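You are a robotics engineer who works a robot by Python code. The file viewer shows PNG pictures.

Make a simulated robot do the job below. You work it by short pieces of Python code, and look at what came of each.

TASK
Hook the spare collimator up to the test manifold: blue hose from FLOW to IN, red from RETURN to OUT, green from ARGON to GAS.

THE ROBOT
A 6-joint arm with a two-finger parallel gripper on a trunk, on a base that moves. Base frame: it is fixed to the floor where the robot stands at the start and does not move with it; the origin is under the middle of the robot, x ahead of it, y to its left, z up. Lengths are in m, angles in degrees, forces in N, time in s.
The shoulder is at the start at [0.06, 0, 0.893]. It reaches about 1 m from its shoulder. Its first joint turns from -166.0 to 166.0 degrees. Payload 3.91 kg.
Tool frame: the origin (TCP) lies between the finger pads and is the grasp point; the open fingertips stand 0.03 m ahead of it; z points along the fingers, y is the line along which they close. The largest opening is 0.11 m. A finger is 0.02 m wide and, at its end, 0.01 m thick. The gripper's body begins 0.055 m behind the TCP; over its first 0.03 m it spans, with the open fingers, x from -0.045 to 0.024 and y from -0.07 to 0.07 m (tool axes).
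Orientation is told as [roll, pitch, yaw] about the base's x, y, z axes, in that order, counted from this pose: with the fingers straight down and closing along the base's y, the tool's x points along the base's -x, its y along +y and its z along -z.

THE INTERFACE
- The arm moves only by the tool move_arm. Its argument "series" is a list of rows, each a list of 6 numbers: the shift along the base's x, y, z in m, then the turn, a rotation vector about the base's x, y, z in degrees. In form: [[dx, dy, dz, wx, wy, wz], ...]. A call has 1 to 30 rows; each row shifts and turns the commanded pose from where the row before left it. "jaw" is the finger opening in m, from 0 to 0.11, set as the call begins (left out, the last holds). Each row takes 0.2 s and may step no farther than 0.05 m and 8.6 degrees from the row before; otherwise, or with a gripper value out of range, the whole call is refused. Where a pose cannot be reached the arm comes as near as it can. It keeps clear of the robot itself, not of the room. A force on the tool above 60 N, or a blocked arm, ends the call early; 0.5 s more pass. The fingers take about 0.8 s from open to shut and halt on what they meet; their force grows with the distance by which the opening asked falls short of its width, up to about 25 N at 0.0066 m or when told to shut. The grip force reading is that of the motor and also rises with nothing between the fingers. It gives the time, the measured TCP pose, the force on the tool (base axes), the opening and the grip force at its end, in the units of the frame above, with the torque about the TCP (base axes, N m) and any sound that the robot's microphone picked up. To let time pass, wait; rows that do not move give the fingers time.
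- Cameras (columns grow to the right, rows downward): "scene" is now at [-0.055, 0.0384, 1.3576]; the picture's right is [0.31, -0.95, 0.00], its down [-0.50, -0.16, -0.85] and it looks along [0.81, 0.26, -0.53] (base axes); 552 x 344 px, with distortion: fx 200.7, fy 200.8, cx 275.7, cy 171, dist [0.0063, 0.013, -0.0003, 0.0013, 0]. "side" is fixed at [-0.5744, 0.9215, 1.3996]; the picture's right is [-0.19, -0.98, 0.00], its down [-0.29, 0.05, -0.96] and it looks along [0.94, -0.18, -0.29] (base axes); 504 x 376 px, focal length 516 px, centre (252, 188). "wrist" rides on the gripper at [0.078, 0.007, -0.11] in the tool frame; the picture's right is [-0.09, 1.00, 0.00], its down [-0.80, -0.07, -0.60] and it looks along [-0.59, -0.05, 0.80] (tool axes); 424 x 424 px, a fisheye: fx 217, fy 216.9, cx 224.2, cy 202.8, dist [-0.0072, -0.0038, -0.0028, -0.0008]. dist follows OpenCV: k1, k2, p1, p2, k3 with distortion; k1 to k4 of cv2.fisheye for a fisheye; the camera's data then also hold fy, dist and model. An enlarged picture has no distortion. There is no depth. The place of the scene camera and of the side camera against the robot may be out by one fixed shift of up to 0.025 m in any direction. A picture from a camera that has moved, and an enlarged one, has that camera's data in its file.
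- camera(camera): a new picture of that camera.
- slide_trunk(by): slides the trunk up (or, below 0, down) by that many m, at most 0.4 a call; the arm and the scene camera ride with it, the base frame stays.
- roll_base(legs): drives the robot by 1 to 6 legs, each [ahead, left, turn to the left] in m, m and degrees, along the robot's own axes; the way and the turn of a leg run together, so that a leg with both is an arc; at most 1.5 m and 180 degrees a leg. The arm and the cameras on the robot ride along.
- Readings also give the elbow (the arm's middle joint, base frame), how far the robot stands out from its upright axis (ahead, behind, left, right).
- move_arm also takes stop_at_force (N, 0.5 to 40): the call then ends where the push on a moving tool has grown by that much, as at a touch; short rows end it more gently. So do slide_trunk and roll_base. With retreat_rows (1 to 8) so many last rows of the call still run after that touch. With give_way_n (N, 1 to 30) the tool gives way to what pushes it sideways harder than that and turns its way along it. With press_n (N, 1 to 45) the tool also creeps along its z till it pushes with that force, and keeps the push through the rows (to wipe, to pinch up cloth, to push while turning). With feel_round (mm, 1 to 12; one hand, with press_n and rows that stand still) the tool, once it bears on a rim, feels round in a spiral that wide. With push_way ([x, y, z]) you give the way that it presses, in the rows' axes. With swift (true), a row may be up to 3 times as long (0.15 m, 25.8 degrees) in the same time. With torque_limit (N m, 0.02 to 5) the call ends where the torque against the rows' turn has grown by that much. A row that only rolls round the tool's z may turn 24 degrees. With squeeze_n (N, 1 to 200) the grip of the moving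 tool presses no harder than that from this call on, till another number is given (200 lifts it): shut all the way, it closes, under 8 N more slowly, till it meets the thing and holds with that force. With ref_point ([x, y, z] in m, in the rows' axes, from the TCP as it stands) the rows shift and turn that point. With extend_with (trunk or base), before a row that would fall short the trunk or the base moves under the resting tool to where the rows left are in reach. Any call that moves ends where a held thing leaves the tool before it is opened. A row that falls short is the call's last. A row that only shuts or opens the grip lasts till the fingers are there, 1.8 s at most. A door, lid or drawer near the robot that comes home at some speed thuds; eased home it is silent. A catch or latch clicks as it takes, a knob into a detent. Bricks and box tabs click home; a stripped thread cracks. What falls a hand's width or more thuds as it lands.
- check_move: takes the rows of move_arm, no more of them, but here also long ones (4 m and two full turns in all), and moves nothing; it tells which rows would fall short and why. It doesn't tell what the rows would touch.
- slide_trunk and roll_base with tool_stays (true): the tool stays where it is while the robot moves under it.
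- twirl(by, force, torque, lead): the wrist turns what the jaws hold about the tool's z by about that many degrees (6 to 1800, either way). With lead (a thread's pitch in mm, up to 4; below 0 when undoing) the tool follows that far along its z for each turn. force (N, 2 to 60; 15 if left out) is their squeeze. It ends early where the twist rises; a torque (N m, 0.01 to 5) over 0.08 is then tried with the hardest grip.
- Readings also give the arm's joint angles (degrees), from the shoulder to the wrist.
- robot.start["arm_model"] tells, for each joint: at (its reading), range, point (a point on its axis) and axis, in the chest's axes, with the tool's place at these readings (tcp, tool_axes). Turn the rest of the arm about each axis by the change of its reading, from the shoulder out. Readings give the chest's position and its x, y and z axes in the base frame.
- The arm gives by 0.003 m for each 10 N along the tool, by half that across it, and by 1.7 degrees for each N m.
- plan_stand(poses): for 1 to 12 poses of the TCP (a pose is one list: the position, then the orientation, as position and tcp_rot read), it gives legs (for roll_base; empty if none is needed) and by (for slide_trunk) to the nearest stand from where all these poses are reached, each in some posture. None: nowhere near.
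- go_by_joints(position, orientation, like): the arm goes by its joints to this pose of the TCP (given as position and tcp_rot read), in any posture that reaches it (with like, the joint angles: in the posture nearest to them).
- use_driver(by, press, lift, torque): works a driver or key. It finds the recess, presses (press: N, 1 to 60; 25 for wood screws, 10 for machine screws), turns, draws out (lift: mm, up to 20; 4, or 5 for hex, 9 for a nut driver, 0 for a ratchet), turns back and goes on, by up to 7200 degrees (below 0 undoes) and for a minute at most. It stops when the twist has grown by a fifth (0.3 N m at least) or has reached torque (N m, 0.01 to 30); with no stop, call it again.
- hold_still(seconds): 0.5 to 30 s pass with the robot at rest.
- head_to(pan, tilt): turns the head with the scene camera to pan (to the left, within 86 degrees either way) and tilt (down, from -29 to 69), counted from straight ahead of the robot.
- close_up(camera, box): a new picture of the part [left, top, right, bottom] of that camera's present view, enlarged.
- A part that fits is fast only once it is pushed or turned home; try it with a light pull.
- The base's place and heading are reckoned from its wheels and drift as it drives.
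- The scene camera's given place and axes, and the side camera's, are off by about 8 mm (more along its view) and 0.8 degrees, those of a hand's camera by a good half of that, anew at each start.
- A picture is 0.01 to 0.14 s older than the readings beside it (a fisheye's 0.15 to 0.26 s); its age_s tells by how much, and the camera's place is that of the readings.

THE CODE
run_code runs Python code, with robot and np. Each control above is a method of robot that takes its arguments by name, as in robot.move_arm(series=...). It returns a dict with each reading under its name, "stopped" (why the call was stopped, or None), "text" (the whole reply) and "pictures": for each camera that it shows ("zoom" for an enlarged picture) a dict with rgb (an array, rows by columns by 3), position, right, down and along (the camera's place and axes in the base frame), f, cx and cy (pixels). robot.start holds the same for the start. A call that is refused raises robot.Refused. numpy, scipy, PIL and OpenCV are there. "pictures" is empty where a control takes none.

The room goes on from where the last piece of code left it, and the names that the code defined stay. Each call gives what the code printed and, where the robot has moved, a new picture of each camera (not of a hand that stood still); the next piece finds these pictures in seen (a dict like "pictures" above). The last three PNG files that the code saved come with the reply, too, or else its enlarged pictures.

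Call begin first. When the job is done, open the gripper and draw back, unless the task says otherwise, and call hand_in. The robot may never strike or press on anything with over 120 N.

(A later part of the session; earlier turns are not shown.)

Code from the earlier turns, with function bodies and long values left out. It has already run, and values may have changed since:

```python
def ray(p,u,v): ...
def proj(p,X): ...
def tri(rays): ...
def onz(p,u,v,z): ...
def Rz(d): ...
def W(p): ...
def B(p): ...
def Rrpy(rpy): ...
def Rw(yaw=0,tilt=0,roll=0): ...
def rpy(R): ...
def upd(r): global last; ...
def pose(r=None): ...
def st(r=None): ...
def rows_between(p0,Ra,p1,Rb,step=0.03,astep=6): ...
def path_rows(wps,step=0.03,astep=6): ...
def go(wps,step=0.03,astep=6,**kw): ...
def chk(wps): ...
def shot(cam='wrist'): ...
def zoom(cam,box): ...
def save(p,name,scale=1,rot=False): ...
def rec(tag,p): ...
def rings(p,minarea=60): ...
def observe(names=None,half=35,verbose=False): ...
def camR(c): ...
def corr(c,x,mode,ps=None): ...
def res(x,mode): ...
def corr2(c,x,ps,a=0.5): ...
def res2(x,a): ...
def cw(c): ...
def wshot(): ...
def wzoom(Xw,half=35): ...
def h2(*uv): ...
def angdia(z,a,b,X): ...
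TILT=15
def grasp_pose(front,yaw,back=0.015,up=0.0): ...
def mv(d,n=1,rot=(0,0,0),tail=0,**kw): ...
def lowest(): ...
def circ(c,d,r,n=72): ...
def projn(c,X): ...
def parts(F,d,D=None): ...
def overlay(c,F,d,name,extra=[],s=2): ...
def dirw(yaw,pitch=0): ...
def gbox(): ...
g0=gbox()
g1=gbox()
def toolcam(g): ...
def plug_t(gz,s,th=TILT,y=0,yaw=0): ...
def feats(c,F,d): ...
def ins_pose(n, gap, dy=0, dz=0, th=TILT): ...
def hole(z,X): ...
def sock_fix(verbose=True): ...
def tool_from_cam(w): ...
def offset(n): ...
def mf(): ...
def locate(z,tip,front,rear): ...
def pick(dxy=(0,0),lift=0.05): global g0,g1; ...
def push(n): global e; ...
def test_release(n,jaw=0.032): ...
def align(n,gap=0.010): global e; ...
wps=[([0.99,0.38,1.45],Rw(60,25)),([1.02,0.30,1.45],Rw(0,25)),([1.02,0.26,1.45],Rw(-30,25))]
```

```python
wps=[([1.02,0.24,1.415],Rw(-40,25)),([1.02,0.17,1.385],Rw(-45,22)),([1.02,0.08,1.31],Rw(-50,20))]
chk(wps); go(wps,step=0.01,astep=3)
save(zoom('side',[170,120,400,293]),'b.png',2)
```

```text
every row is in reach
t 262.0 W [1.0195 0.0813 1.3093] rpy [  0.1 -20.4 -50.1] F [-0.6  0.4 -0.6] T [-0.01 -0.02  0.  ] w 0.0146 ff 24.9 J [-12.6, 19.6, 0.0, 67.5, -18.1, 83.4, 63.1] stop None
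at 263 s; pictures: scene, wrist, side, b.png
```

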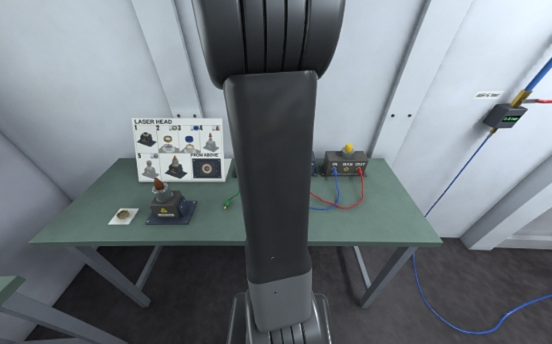

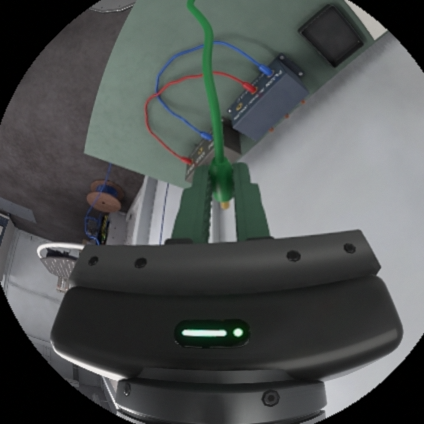

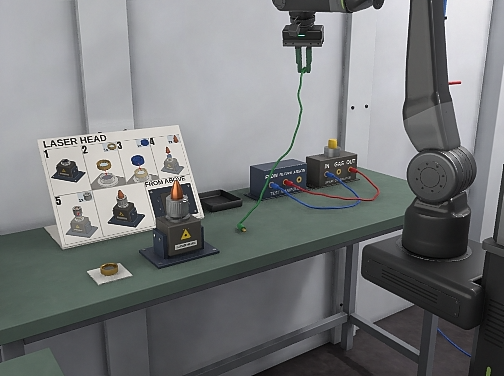

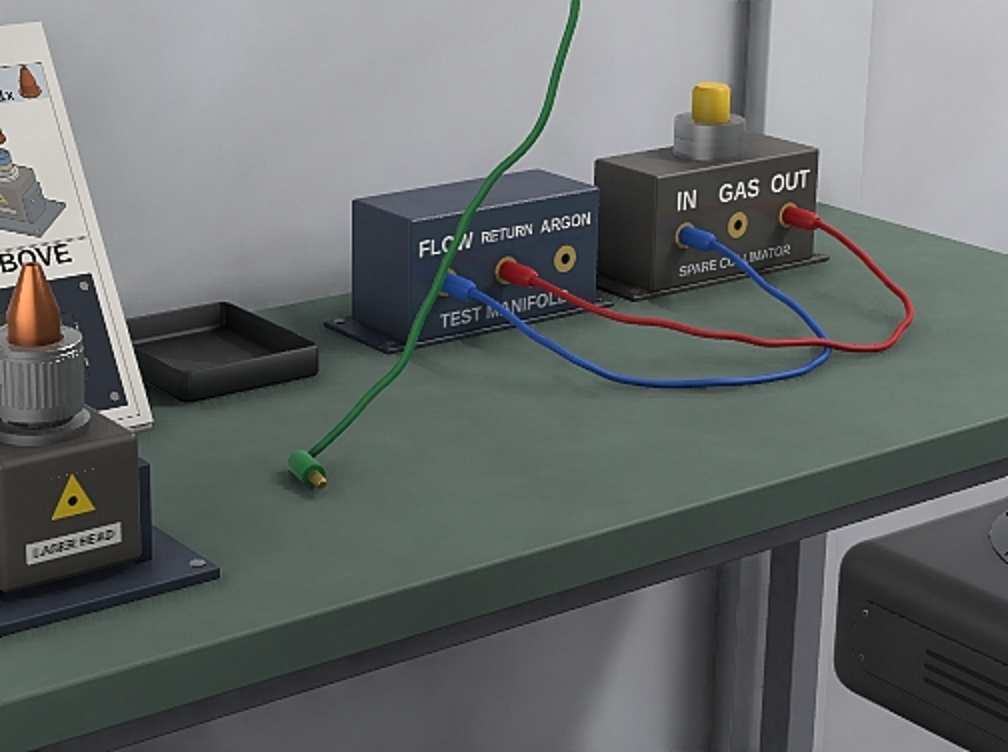

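```python
wps=[([1.01,-0.08,1.2],Rw(-60,18)),([1.0,-0.22,1.06],Rw(-65,TILT)),([1.02,-0.26,1.01],Rw(-55,TILT))]
chk(wps); go(wps,step=0.012,astep=3)
save(zoom('side',[170,120,400,293]),'b.png',2)
```

```text
every row is in reach
t 273.5 W [ 1.0214 -0.2604  1.0118] rpy [  0.1 -14.7 -54.7] F [-0.2  0.5  0.3] T [-0.01 -0.01  0.02] w 0.0146 ff 24.9 J [26.7, 46.3, 0.0, 73.8, -9.3, 47.2, 33.3] stop None
at 273 s; pictures: scene, wrist, side, b.png
```

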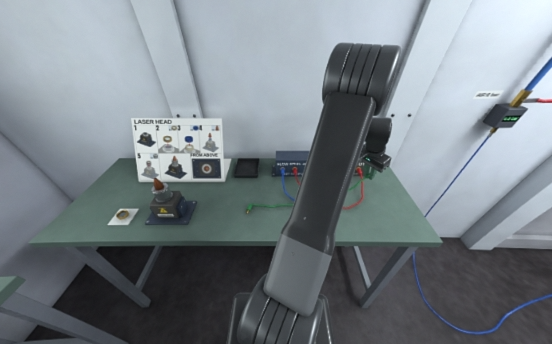

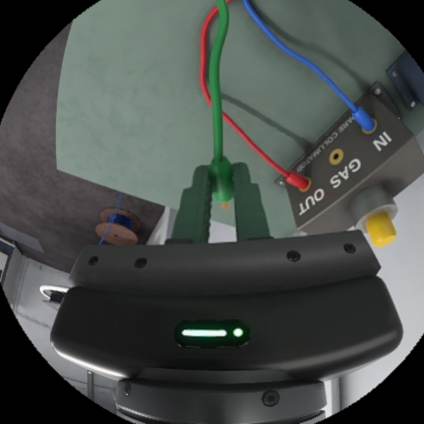

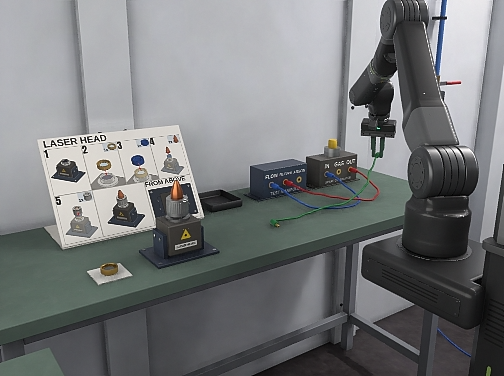

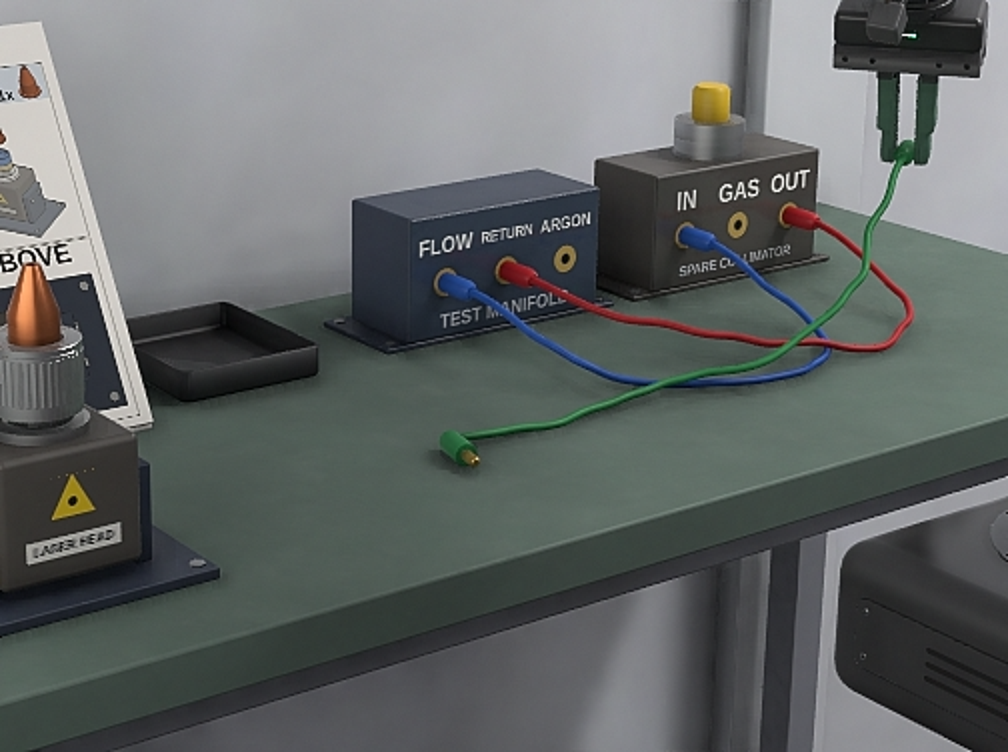

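```python
save(zoom('side',[245,195,325,250]),'a.png',2); save(zoom('scene',[225,180,305,235]),'b.png',2)
```

```text
at 273 s; pictures: a.png, b.png
```

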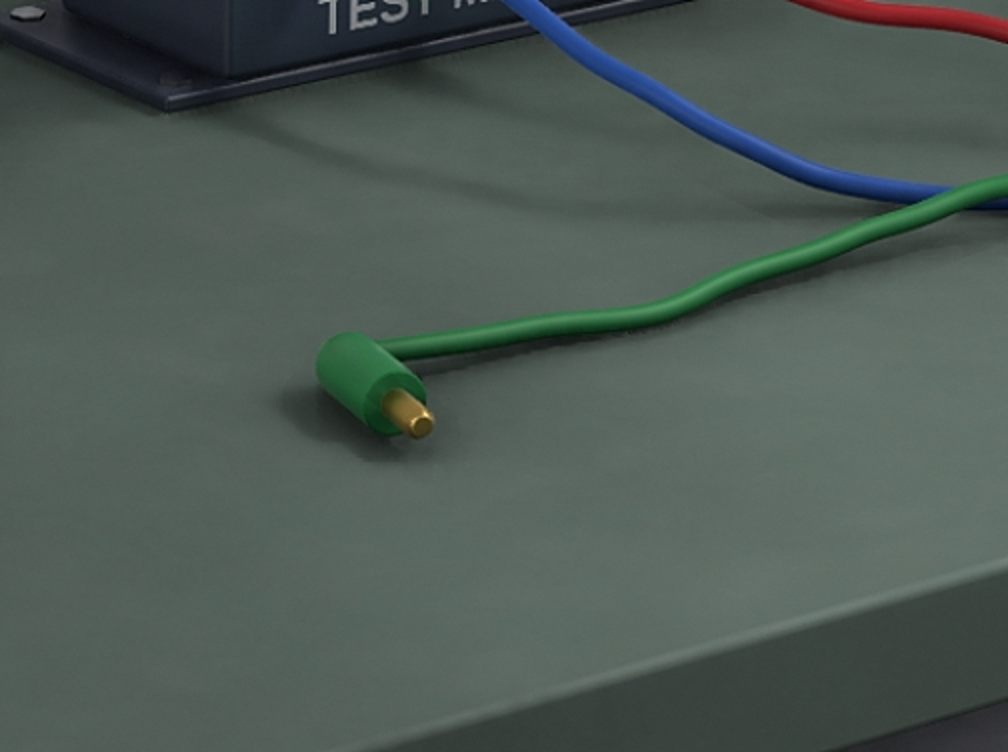

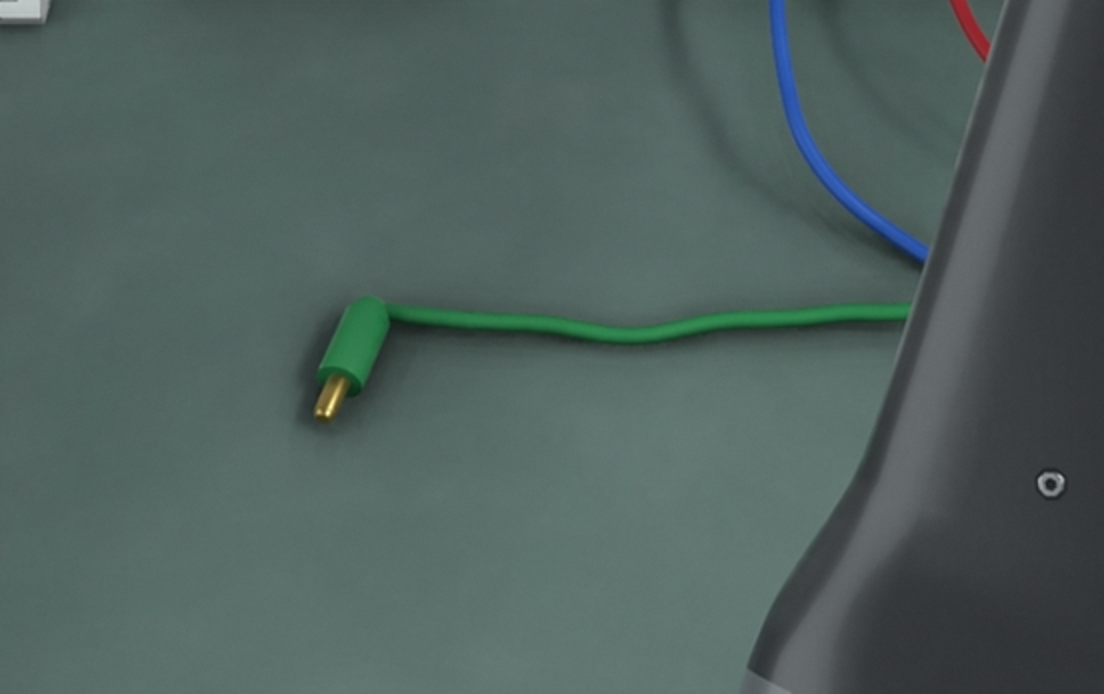

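```python
PF,PD=plug_t(0.0257,0.0166)
wps=[([1.07,-0.24,1.0],Rw(-15,TILT)),ins_pose('GAS',0.04,dz=0.03),ins_pose('GAS',0.02,dz=0.001)]
go(wps,step=0.012,astep=4); mv([0,0,0],2)
e=offset('GAS'); overlay(toolcam(gbox()),PF,PD,'a.png'); save(zoom('side',[250,110,410,230]),'b.png',2)
```

```text
t 277.4 W [ 1.1134 -0.2281  0.9242] rpy [  0.2 -14.9   0.1] F [ 0.3  0.2 -1.2] T [ 0.01 -0.01 -0.01] w 0.0146 ff 24.9 J [24.8, 60.0, 0.0, 58.9, 8.7, 47.8, -30.2] stop None
t 277.8 W [ 1.113  -0.2282  0.9245] rpy [  0.2 -14.9   0.1] F [-0.6  1.  -0.1] T [-0.03  0.04 -0.01] w 0.0146 ff 25.0 J [24.8, 60.0, 0.0, 58.9, 8.7, 47.7, -30.2] stop None
[('GAS', np.float64(8.7))] res 0.0 x [-0.     -0.0002 -0.    ] [ 0.0057 -0.0026  0.0089]
GAS socket - tip (mm) [20.39 -1.91  0.06] yaw,pitch [ 0.1 -0. ]
at 278 s; pictures: scene, wrist, side, a.png, b.png
```

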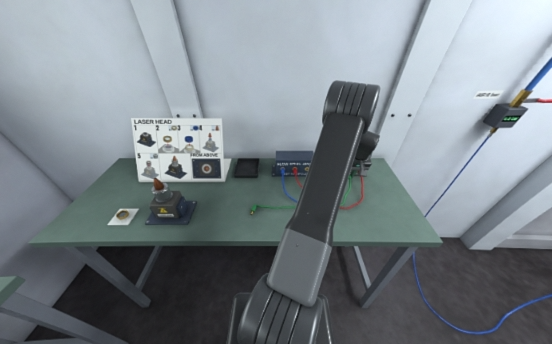

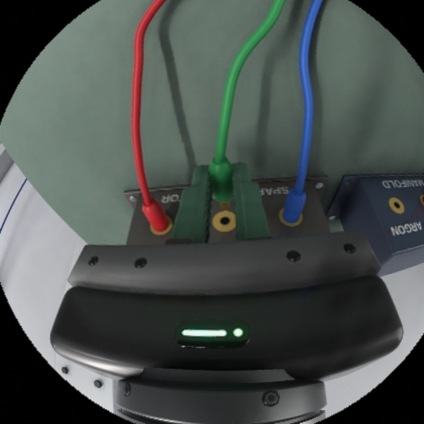

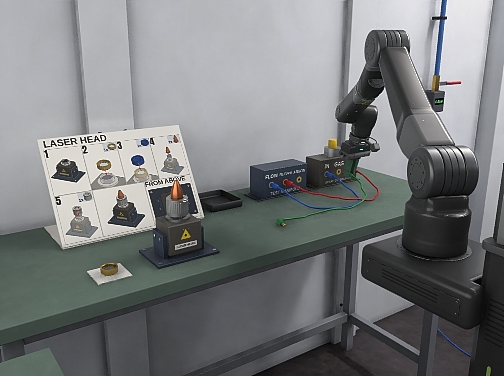

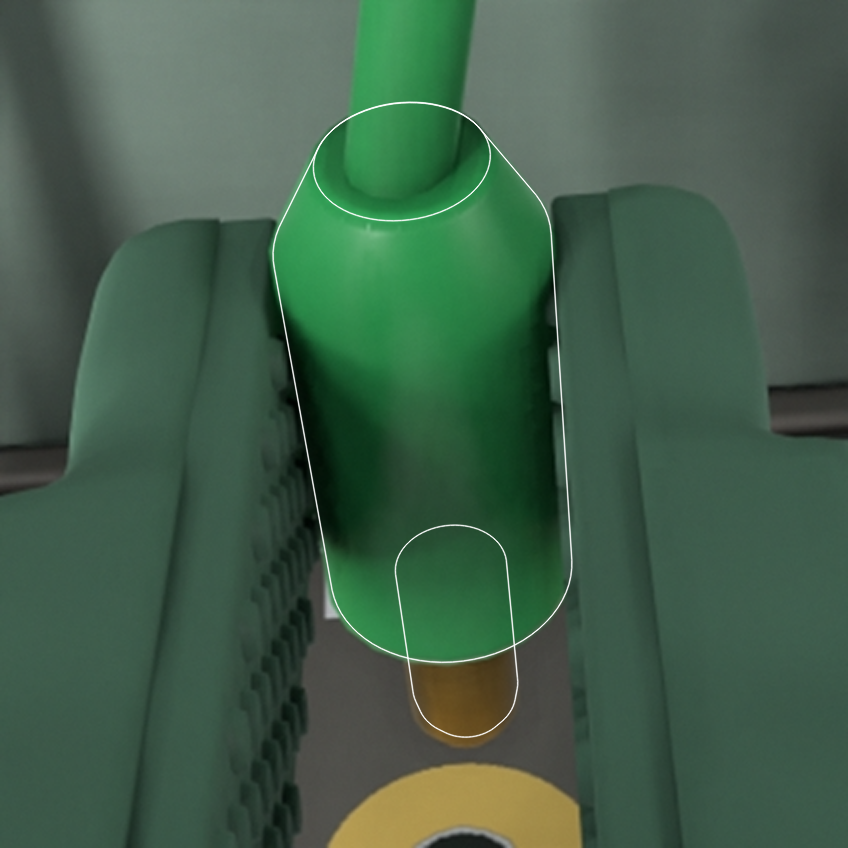

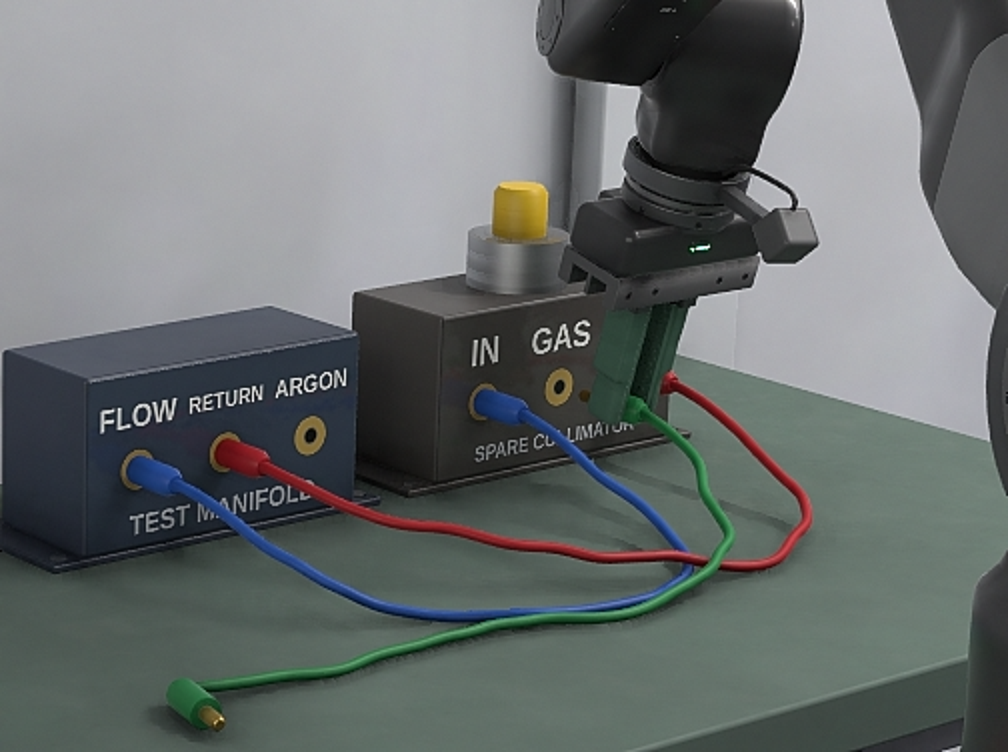

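```python
_sf=sock_fix
def sock_fix(verbose=True): return _sf(False)
TGT=np.array([0,0.0,-0.0004])
align('GAS',gap=0.011); save(gbox(),'a.png',2); ok=push('GAS'); save(gbox(),'b.png',2); save(zoom('side',[300,120,390,188]),'c.png',2)
```

```text
GAS socket - tip (mm) [20.39 -1.91  0.06] yaw,pitch [ 0.1 -0. ]
t 278.8 W [ 1.1228 -0.2314  0.9259] rpy [  0.2 -14.9   0.1] F [-1.1  1.1  0. ] T [-0.    0.07  0.  ] w 0.0146 ff 25.0 J [24.6, 61.0, 0.0, 56.6, 8.5, 48.9, -29.7] stop None
GAS socket - tip (mm) [11.19  0.75  0.21] yaw,pitch [ 0.1 -0. ]
t 279.7 W [ 1.1223 -0.2301  0.9244] rpy [  0.2 -14.9   0.1] F [-0.3  0.  -0.4] T [ 0.01  0.02 -0.01] w 0.0146 ff 24.7 J [24.6, 60.9, 0.0, 56.7, 8.5, 49.0, -29.7] stop None
GAS socket - tip (mm) [10.37  0.4  -0.65] yaw,pitch [ 0.1 -0. ]
t 281.7 W [ 1.1394 -0.2298  0.9233] rpy [  0.3 -14.7  -0.1] F [-4.4 -0.3  0.2] T [ 0.01  0.14 -0.06] w 0.0146 ff 25.1 J [23.9, 62.7, 0.0, 52.9, 7.9, 51.1, -28.3] stop None
t 282.4 W [ 1.1395 -0.2298  0.9233] rpy [  0.3 -14.7  -0.1] F [-5.3 -0.6 -0.9] T [-0.    0.07 -0.03] w 0.0146 ff 25.0 J [23.9, 62.7, 0.0, 52.9, 7.8, 51.1, -28.3] stop None
[-4.2 -0.5 -1.3]
GAS socket - tip (mm) [-5.83  0.    0.91] yaw,pitch [-0.1 -0.3]
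t 285.0 W [ 1.1514 -0.231   0.9253] rpy [  0.4 -14.2   0. ] F [-13.1   0.7  -0.3] T [0.01 0.29 0.04] w 0.0146 ff 24.4 J [23.5, 64.2, 0.0, 49.7, 7.4, 53.3, -27.5] stop None heard=snap
t 285.7 W [ 1.1514 -0.231   0.9253] rpy [  0.4 -14.2   0. ] F [-12.5   1.8  -0.7] T [0.02 0.27 0.03] w 0.0146 ff 25.6 J [23.5, 64.2, 0.0, 49.8, 7.4, 53.3, -27.5] stop None
[-13.5   1.    0. ]
GAS socket - tip (mm) [-17.77   0.35   0.09] yaw,pitch [ 0.1 -0.8]
at 286 s; pictures: scene, wrist, side, a.png, b.png, c.png
```

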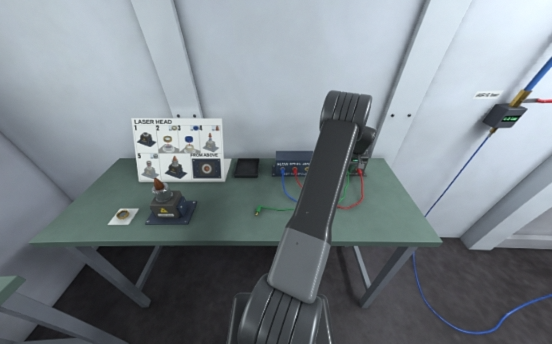

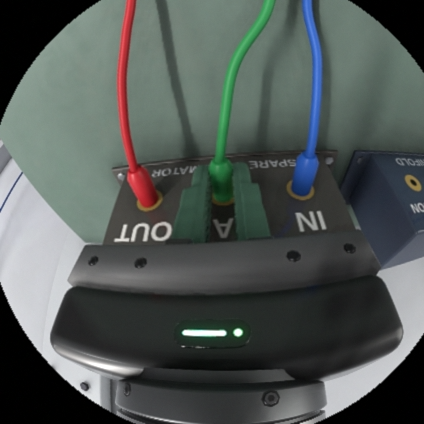

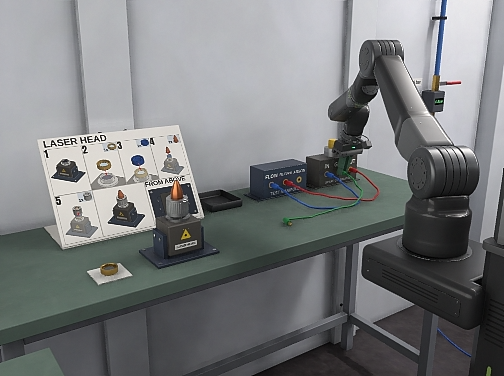

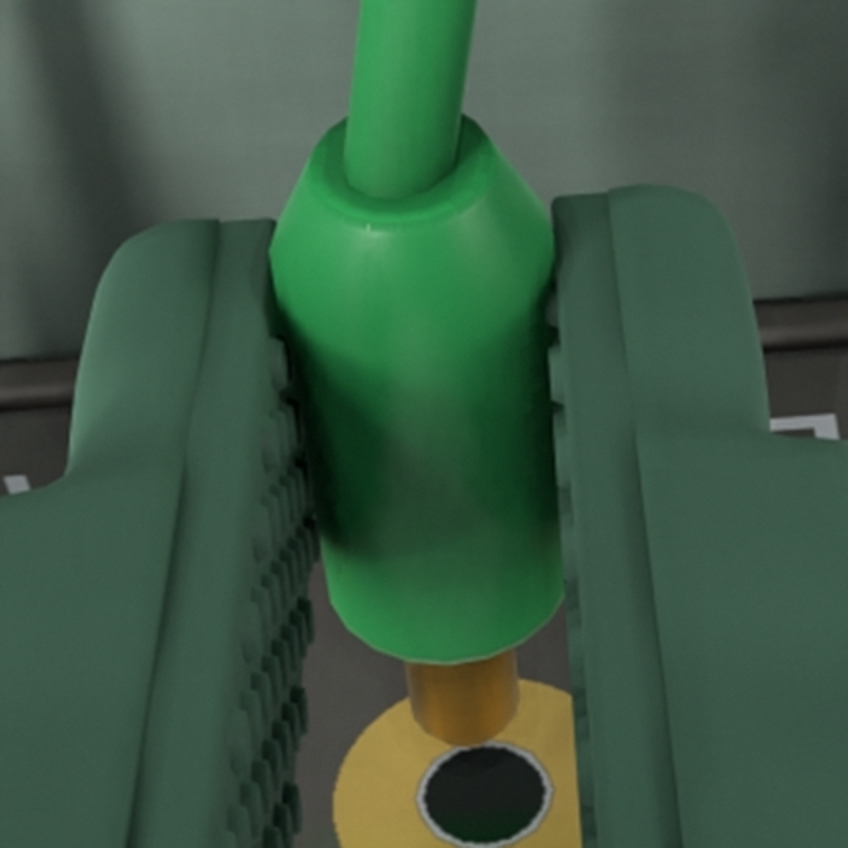

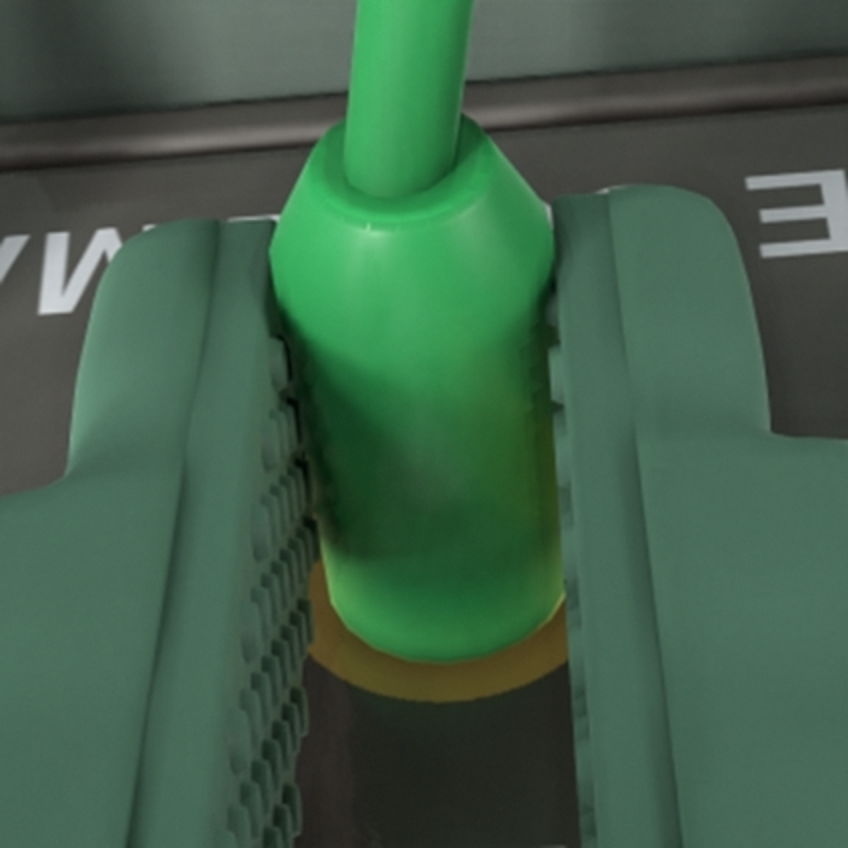

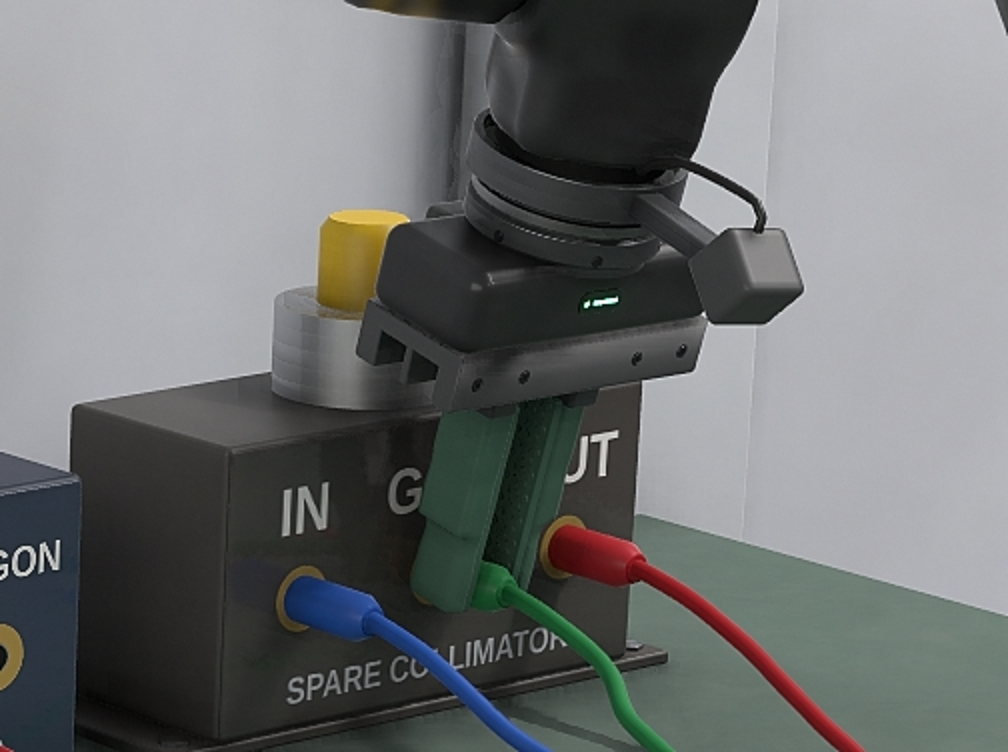

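```python
test_release('GAS',jaw=0.03)
print(W(onz(shot('scene'),258,212,0.858)))
go([([1.07,-0.2,1.03],Rw(0,TILT)),([0.96,0.05,1.02],Rw(60,TILT)),([0.94,0.14,0.96],Rw(100,TILT))],jaw=0.035); mv([0,0,0],2)
z=wzoom([0.935,0.17,0.858],50); save(z,'b.png',2)
```

```text
t 286.8 W [ 1.1512 -0.231   0.9251] rpy [  0.2 -14.5   0. ] F [-3.8  0.5 -0.7] T [-0.01  0.17  0.01] w 0.0146 ff 24.7 J [23.6, 63.8, 0.0, 50.5, 7.6, 52.4, -27.8] stop None
[-3.9 -0.4 -1.9]
t 287.7 W [ 1.151  -0.2309  0.9249] rpy [  0.1 -15.    0. ] F [ 1.9  0.2 -3.5] T [0.01 0.07 0.03] w 0.0146 ff 24.7 J [23.6, 63.6, 0.0, 51.0, 7.8, 51.8, -27.9] stop None
[ 2.7 -0.5 -2.7]
GAS socket - tip (mm) [-17.56   0.33   0.69] yaw,pitch [0. 0.]
t 288.6 W [ 1.1511 -0.2309  0.925 ] rpy [  0.2 -14.8  -0.1] F [-3.3  0.4 -2.9] T [-0.02  0.11  0.  ] w 0.0146 ff 24.8 J [23.6, 63.8, 0.0, 50.6, 7.7, 52.2, -27.8] stop None
[-1.2 -0.1 -4.1]
GAS socket - tip (mm) [-17.55   0.61  -0.4 ] yaw,pitch [-0.  -0.2]
t 289.8 W [ 1.1501 -0.2306  0.9261] rpy [ -0.1 -14.8   0. ] F [ 0.2 -0.3  0.2] T [-0.   -0.03  0.01] w 0.0298 ff 0.1 J [23.5, 63.6, 0.0, 50.8, 7.5, 52.0, -27.7] stop None
t 290.8 W [ 1.1377 -0.231   0.97  ] rpy [ -0.1 -14.8   0. ] F [ 0.1 -0.4  0.4] T [-0.    0.02  0.01] w 0.0298 ff 0.1 J [23.9, 58.8, 0.0, 52.7, 7.3, 54.9, -27.7] stop None
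[0.9372 0.1704 0.858 ]
t 296.3 W [0.9419 0.1409 0.9615] rpy [  0.3 -15.5  99.7] F [-0.4  0.4  0.6] T [ 0.01 -0.01 -0.06] w 0.0347 ff 0.0 J [-6.7, 38.0, 0.0, 95.8, 20.7, 49.1, -107.2] stop None
t 296.8 W [0.942  0.1408 0.9616] rpy [  0.3 -15.5  99.7] F [ 0.2 -0.3  0.1] T [-0.02 -0.02  0.04] w 0.0347 ff 0.0 J [-6.7, 38.0, 0.0, 95.8, 20.7, 49.1, -107.2] stop None
at 297 s; pictures: scene, wrist, side, a.png, b.png
```

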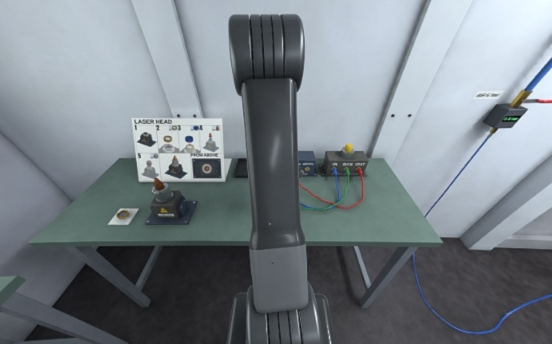

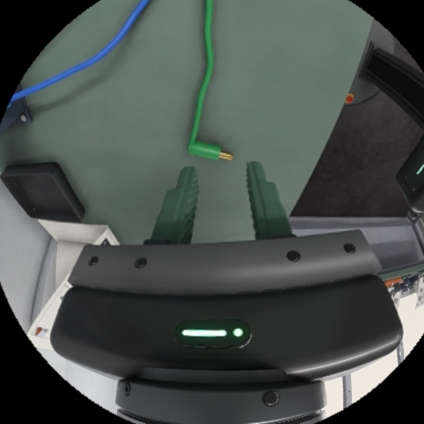

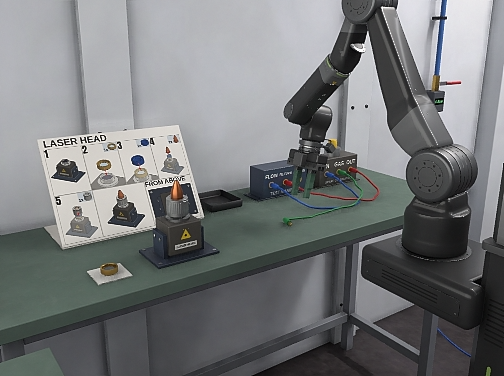

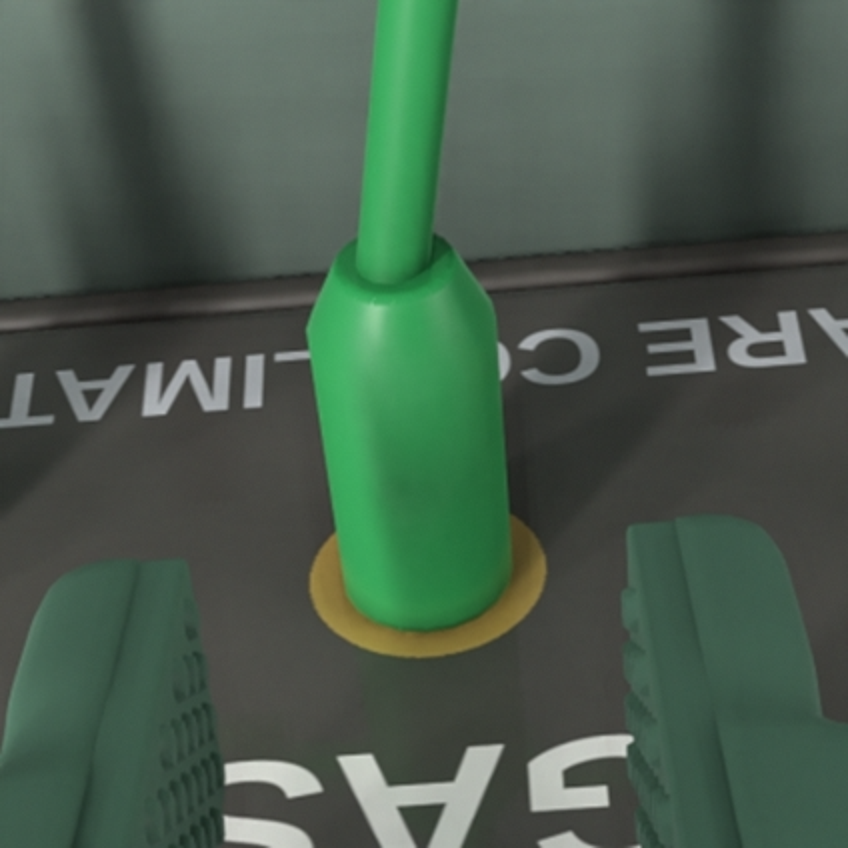

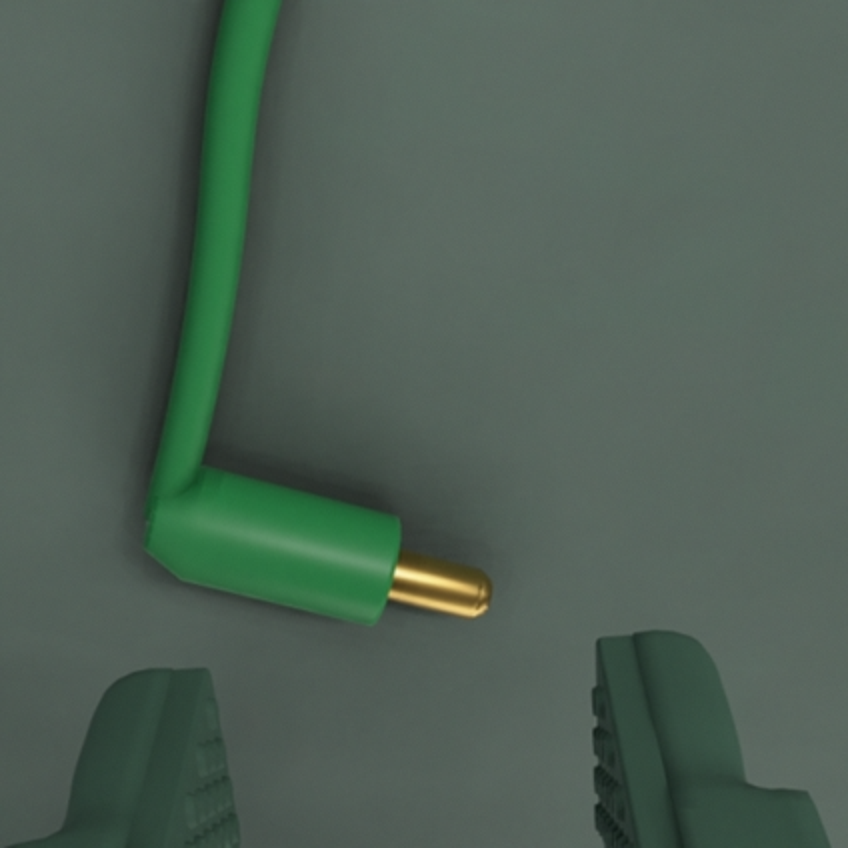

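```python
F,yaw=locate(z,(468,592),(385,571),(150,521))
wps=[([0.95,0.16,0.96],Rw(135,TILT)),grasp_pose(F,yaw,up=0.06),grasp_pose(F,yaw,up=0.02)]
chk(wps+[grasp_pose(F,yaw)])
go(wps,step=0.02,jaw=0.028); mv([0,0,0],2)
z=wzoom(F-0.012*W(dirw(yaw)),40); overlay(z,B(F),dirw(yaw),'a.png')
```

```text
front [0.939  0.1878 0.858 ] yaw 168.1 len 0.0464
every row is in reach
t 300.2 W [0.9607 0.1844 0.9012] rpy [   0.   -15.  -191.8] F [-0.3 -0.4 -0.1] T [ 0.01  0.01 -0.01] w 0.0277 ff 0.0 J [-16.1, 50.3, 0.0, 86.9, 8.3, 56.3, -157.7] stop None
t 300.7 W [0.9607 0.1842 0.9017] rpy [   0.   -14.9 -191.8] F [ 0.5 -0.2 -0.6] T [-0.02 -0.03  0.01] w 0.0277 ff 0.1 J [-16.1, 50.3, 0.0, 86.9, 8.3, 56.2, -157.7] stop None
at 301 s; pictures: scene, wrist, side, a.png
```

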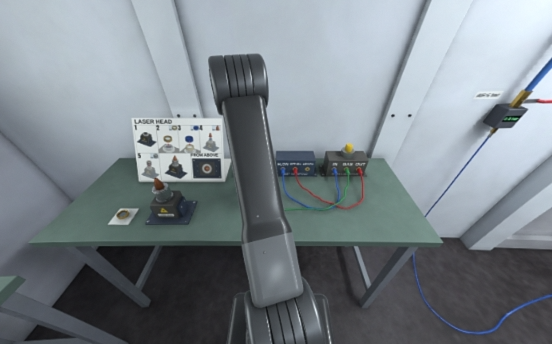

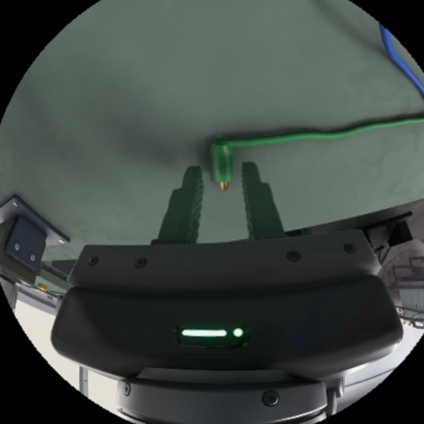

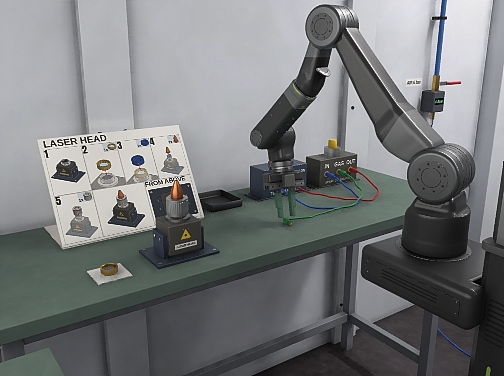

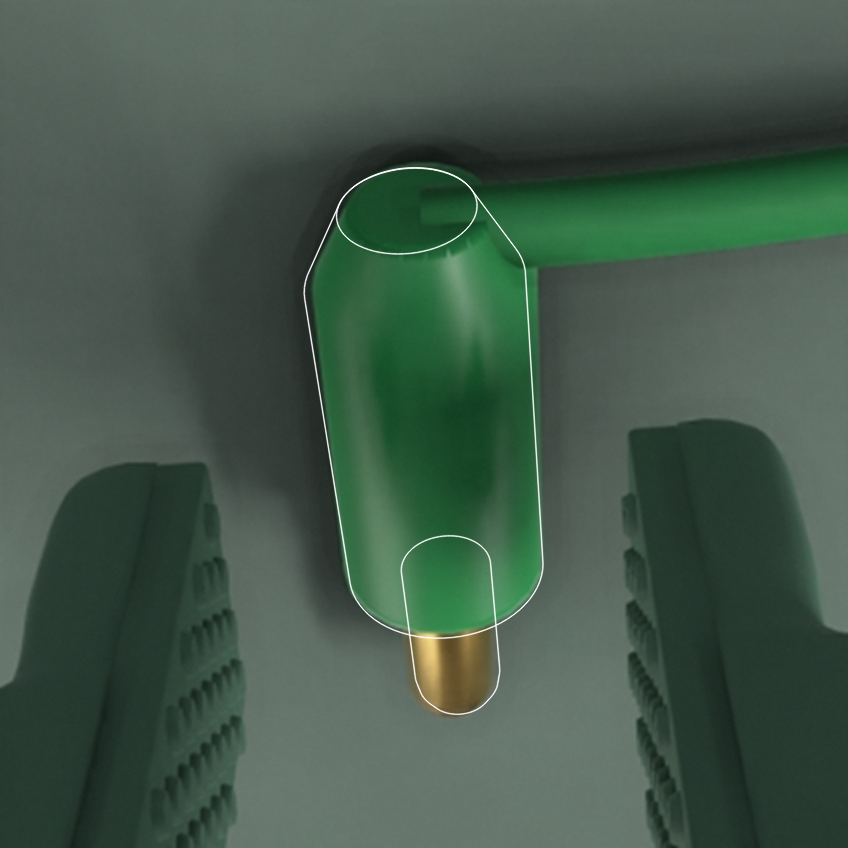

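```python
pick((0.0,0.0),lift=0.025)
PF,PD=plug_t(0.0257,0.0142)
overlay(toolcam(g0),PF,PD,'a.png'); overlay(toolcam(g1),PF,PD,'b.png')
```

```text
t 301.5 W [0.9611 0.183  0.8875] rpy [   0.   -14.9 -191.8] F [-0.1 -0.3  1.1] T [-0.04 -0.02 -0.03] w 0.0277 ff 0.1 J [-16.1, 51.8, 0.0, 86.9, 8.4, 54.7, -158.0] stop None
t 303.3 W [0.9591 0.1845 0.8809] rpy [   0.   -14.9 -191.8] F [-0.5 -0.2 -0.3] T [0.01 0.02 0.02] w 0.0277 ff 0.1 J [-16.1, 52.5, 0.0, 87.0, 8.5, 54.0, -158.1] stop stopped in row 6: the force on the tool changed by as much as was asked; the commanded pose now lies on the row's line, as far along as the tool got
touch 0.8493
t 304.0 W [0.9601 0.1825 0.8824] rpy [   0.   -14.9 -191.8] F [-0.2 -0.3  0. ] T [0.02 0.02 0.01] w 0.0277 ff 0.2 J [-16.0, 52.4, 0.0, 86.9, 8.5, 54.1, -158.2] stop None
t 305.2 W [0.9599 0.1825 0.8827] rpy [  -0.5  -15.  -191.7] F [ 0.2 -0.6  0.3] T [0.03 0.06 0.01] w 0.0145 ff 25.7 J [-15.9, 52.4, 0.0, 86.9, 9.0, 54.2, -158.7] stop None
t 306.1 W [0.9597 0.1835 0.9079] rpy [  -0.5  -15.  -191.7] F [-0.2  0.6  0.1] T [-0.03 -0.02 -0.01] w 0.0145 ff 25.1 J [-15.9, 49.5, 0.0, 87.0, 8.7, 56.9, -158.2] stop None
at 306 s; pictures: scene, wrist, side, a.png, b.png
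```

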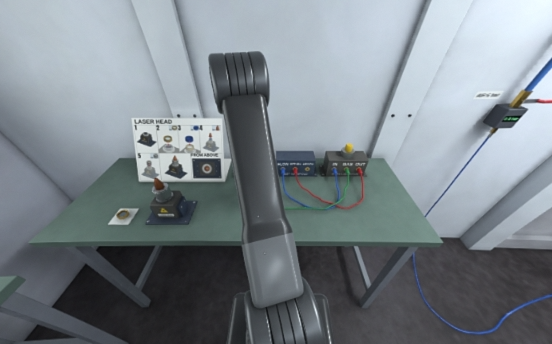

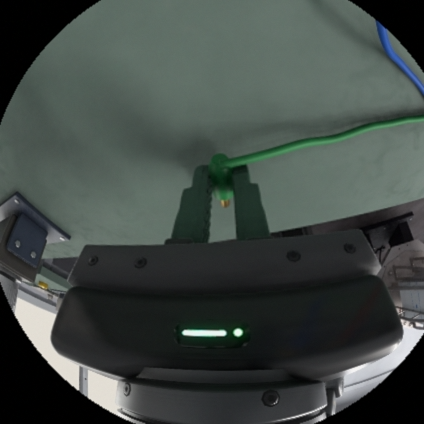

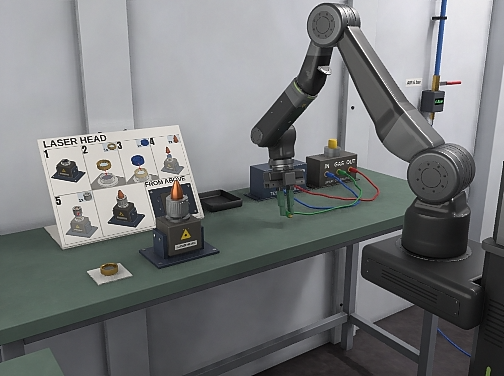

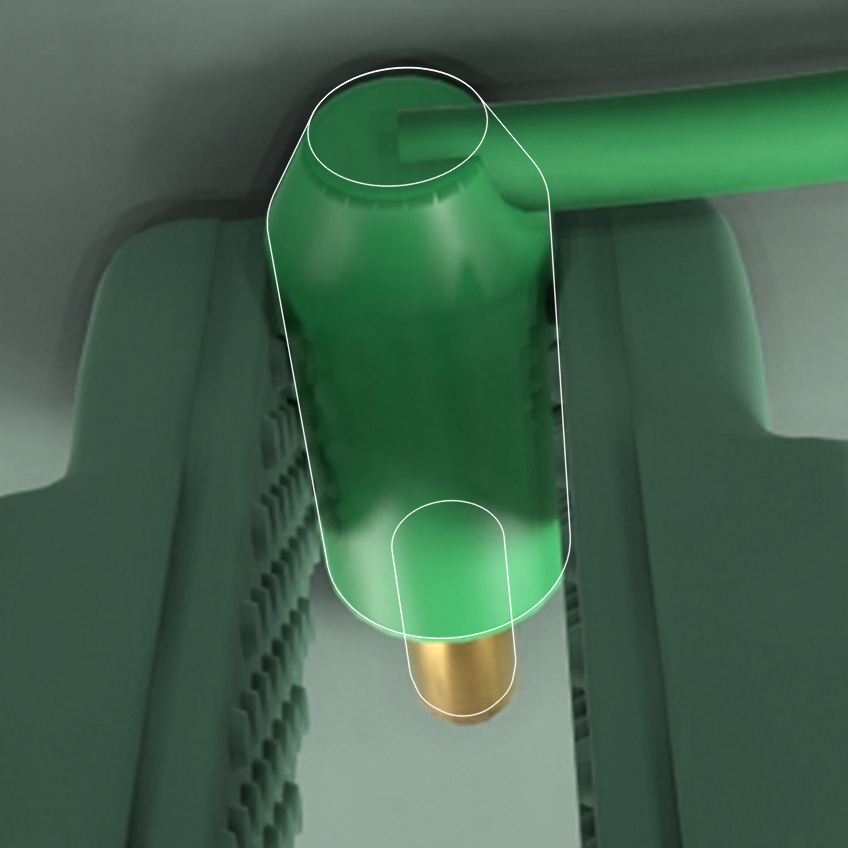

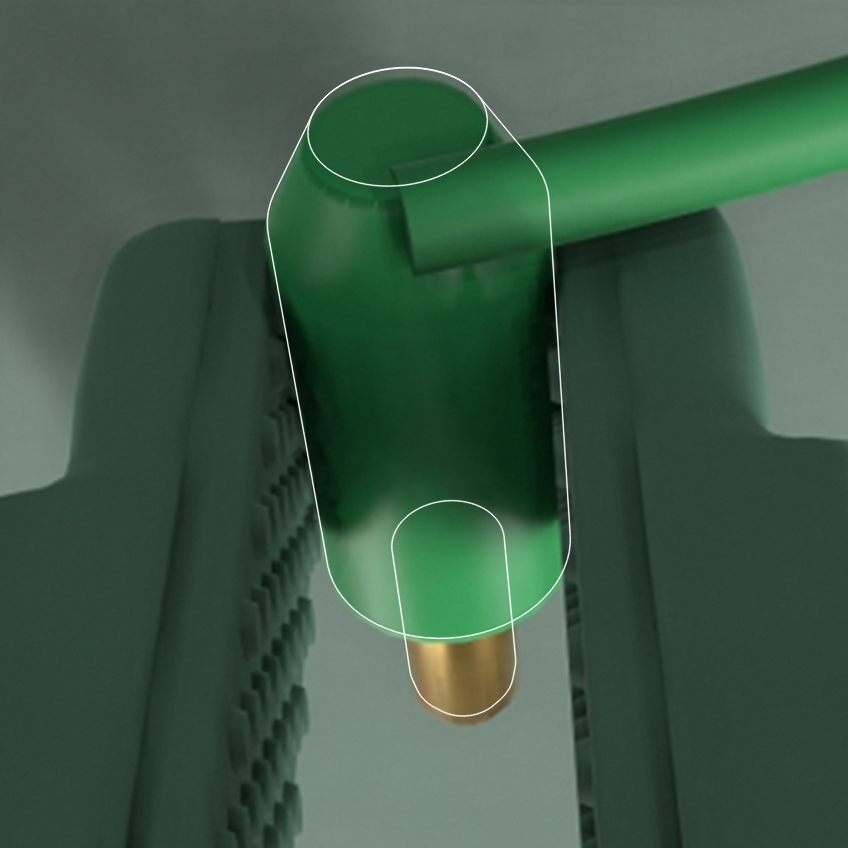

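```python
upd(robot.hold_still(seconds=1)); overlay(toolcam(gbox()),PF,PD,'a.png')
p,R=pose(); rear_t=PF-0.034*PD; rear=W(p+R@rear_t)
def at_rear(pr,yaw): 
    R=Rw(yaw,TILT); return np.array(pr)-W(R@rear_t),R
go([at_rear(rear+[0,-0.005,0.005],145),at_rear(rear+[0,-0.01,0.01],120),at_rear(rear+[0,-0.015,0.015],95)],step=0.01,astep=5); mv([0,0,0],3)
overlay(toolcam(gbox()),PF,PD,'b.png'); save(zoom('side',[230,150,390,270]),'c.png',2)
```

```text
t 310.6 W [0.9728 0.1791 0.9232] rpy [ -0.1 -14.7  95.4] F [-0.6  0.8 -0.4] T [0.02 0.03 0.03] w 0.0145 ff 24.7 J [-11.2, 44.6, 0.0, 91.8, 21.4, 44.1, -99.9] stop None
t 311.4 W [0.9727 0.1797 0.922 ] rpy [  0.1 -14.9  94.9] F [ 0.1  0.3 -0.5] T [-0.03 -0.02 -0.03] w 0.0145 ff 25.3 J [-11.3, 44.6, 0.0, 91.9, 21.4, 43.9, -99.4] stop None
at 311 s; pictures: scene, wrist, side, a.png, b.png, c.png
```

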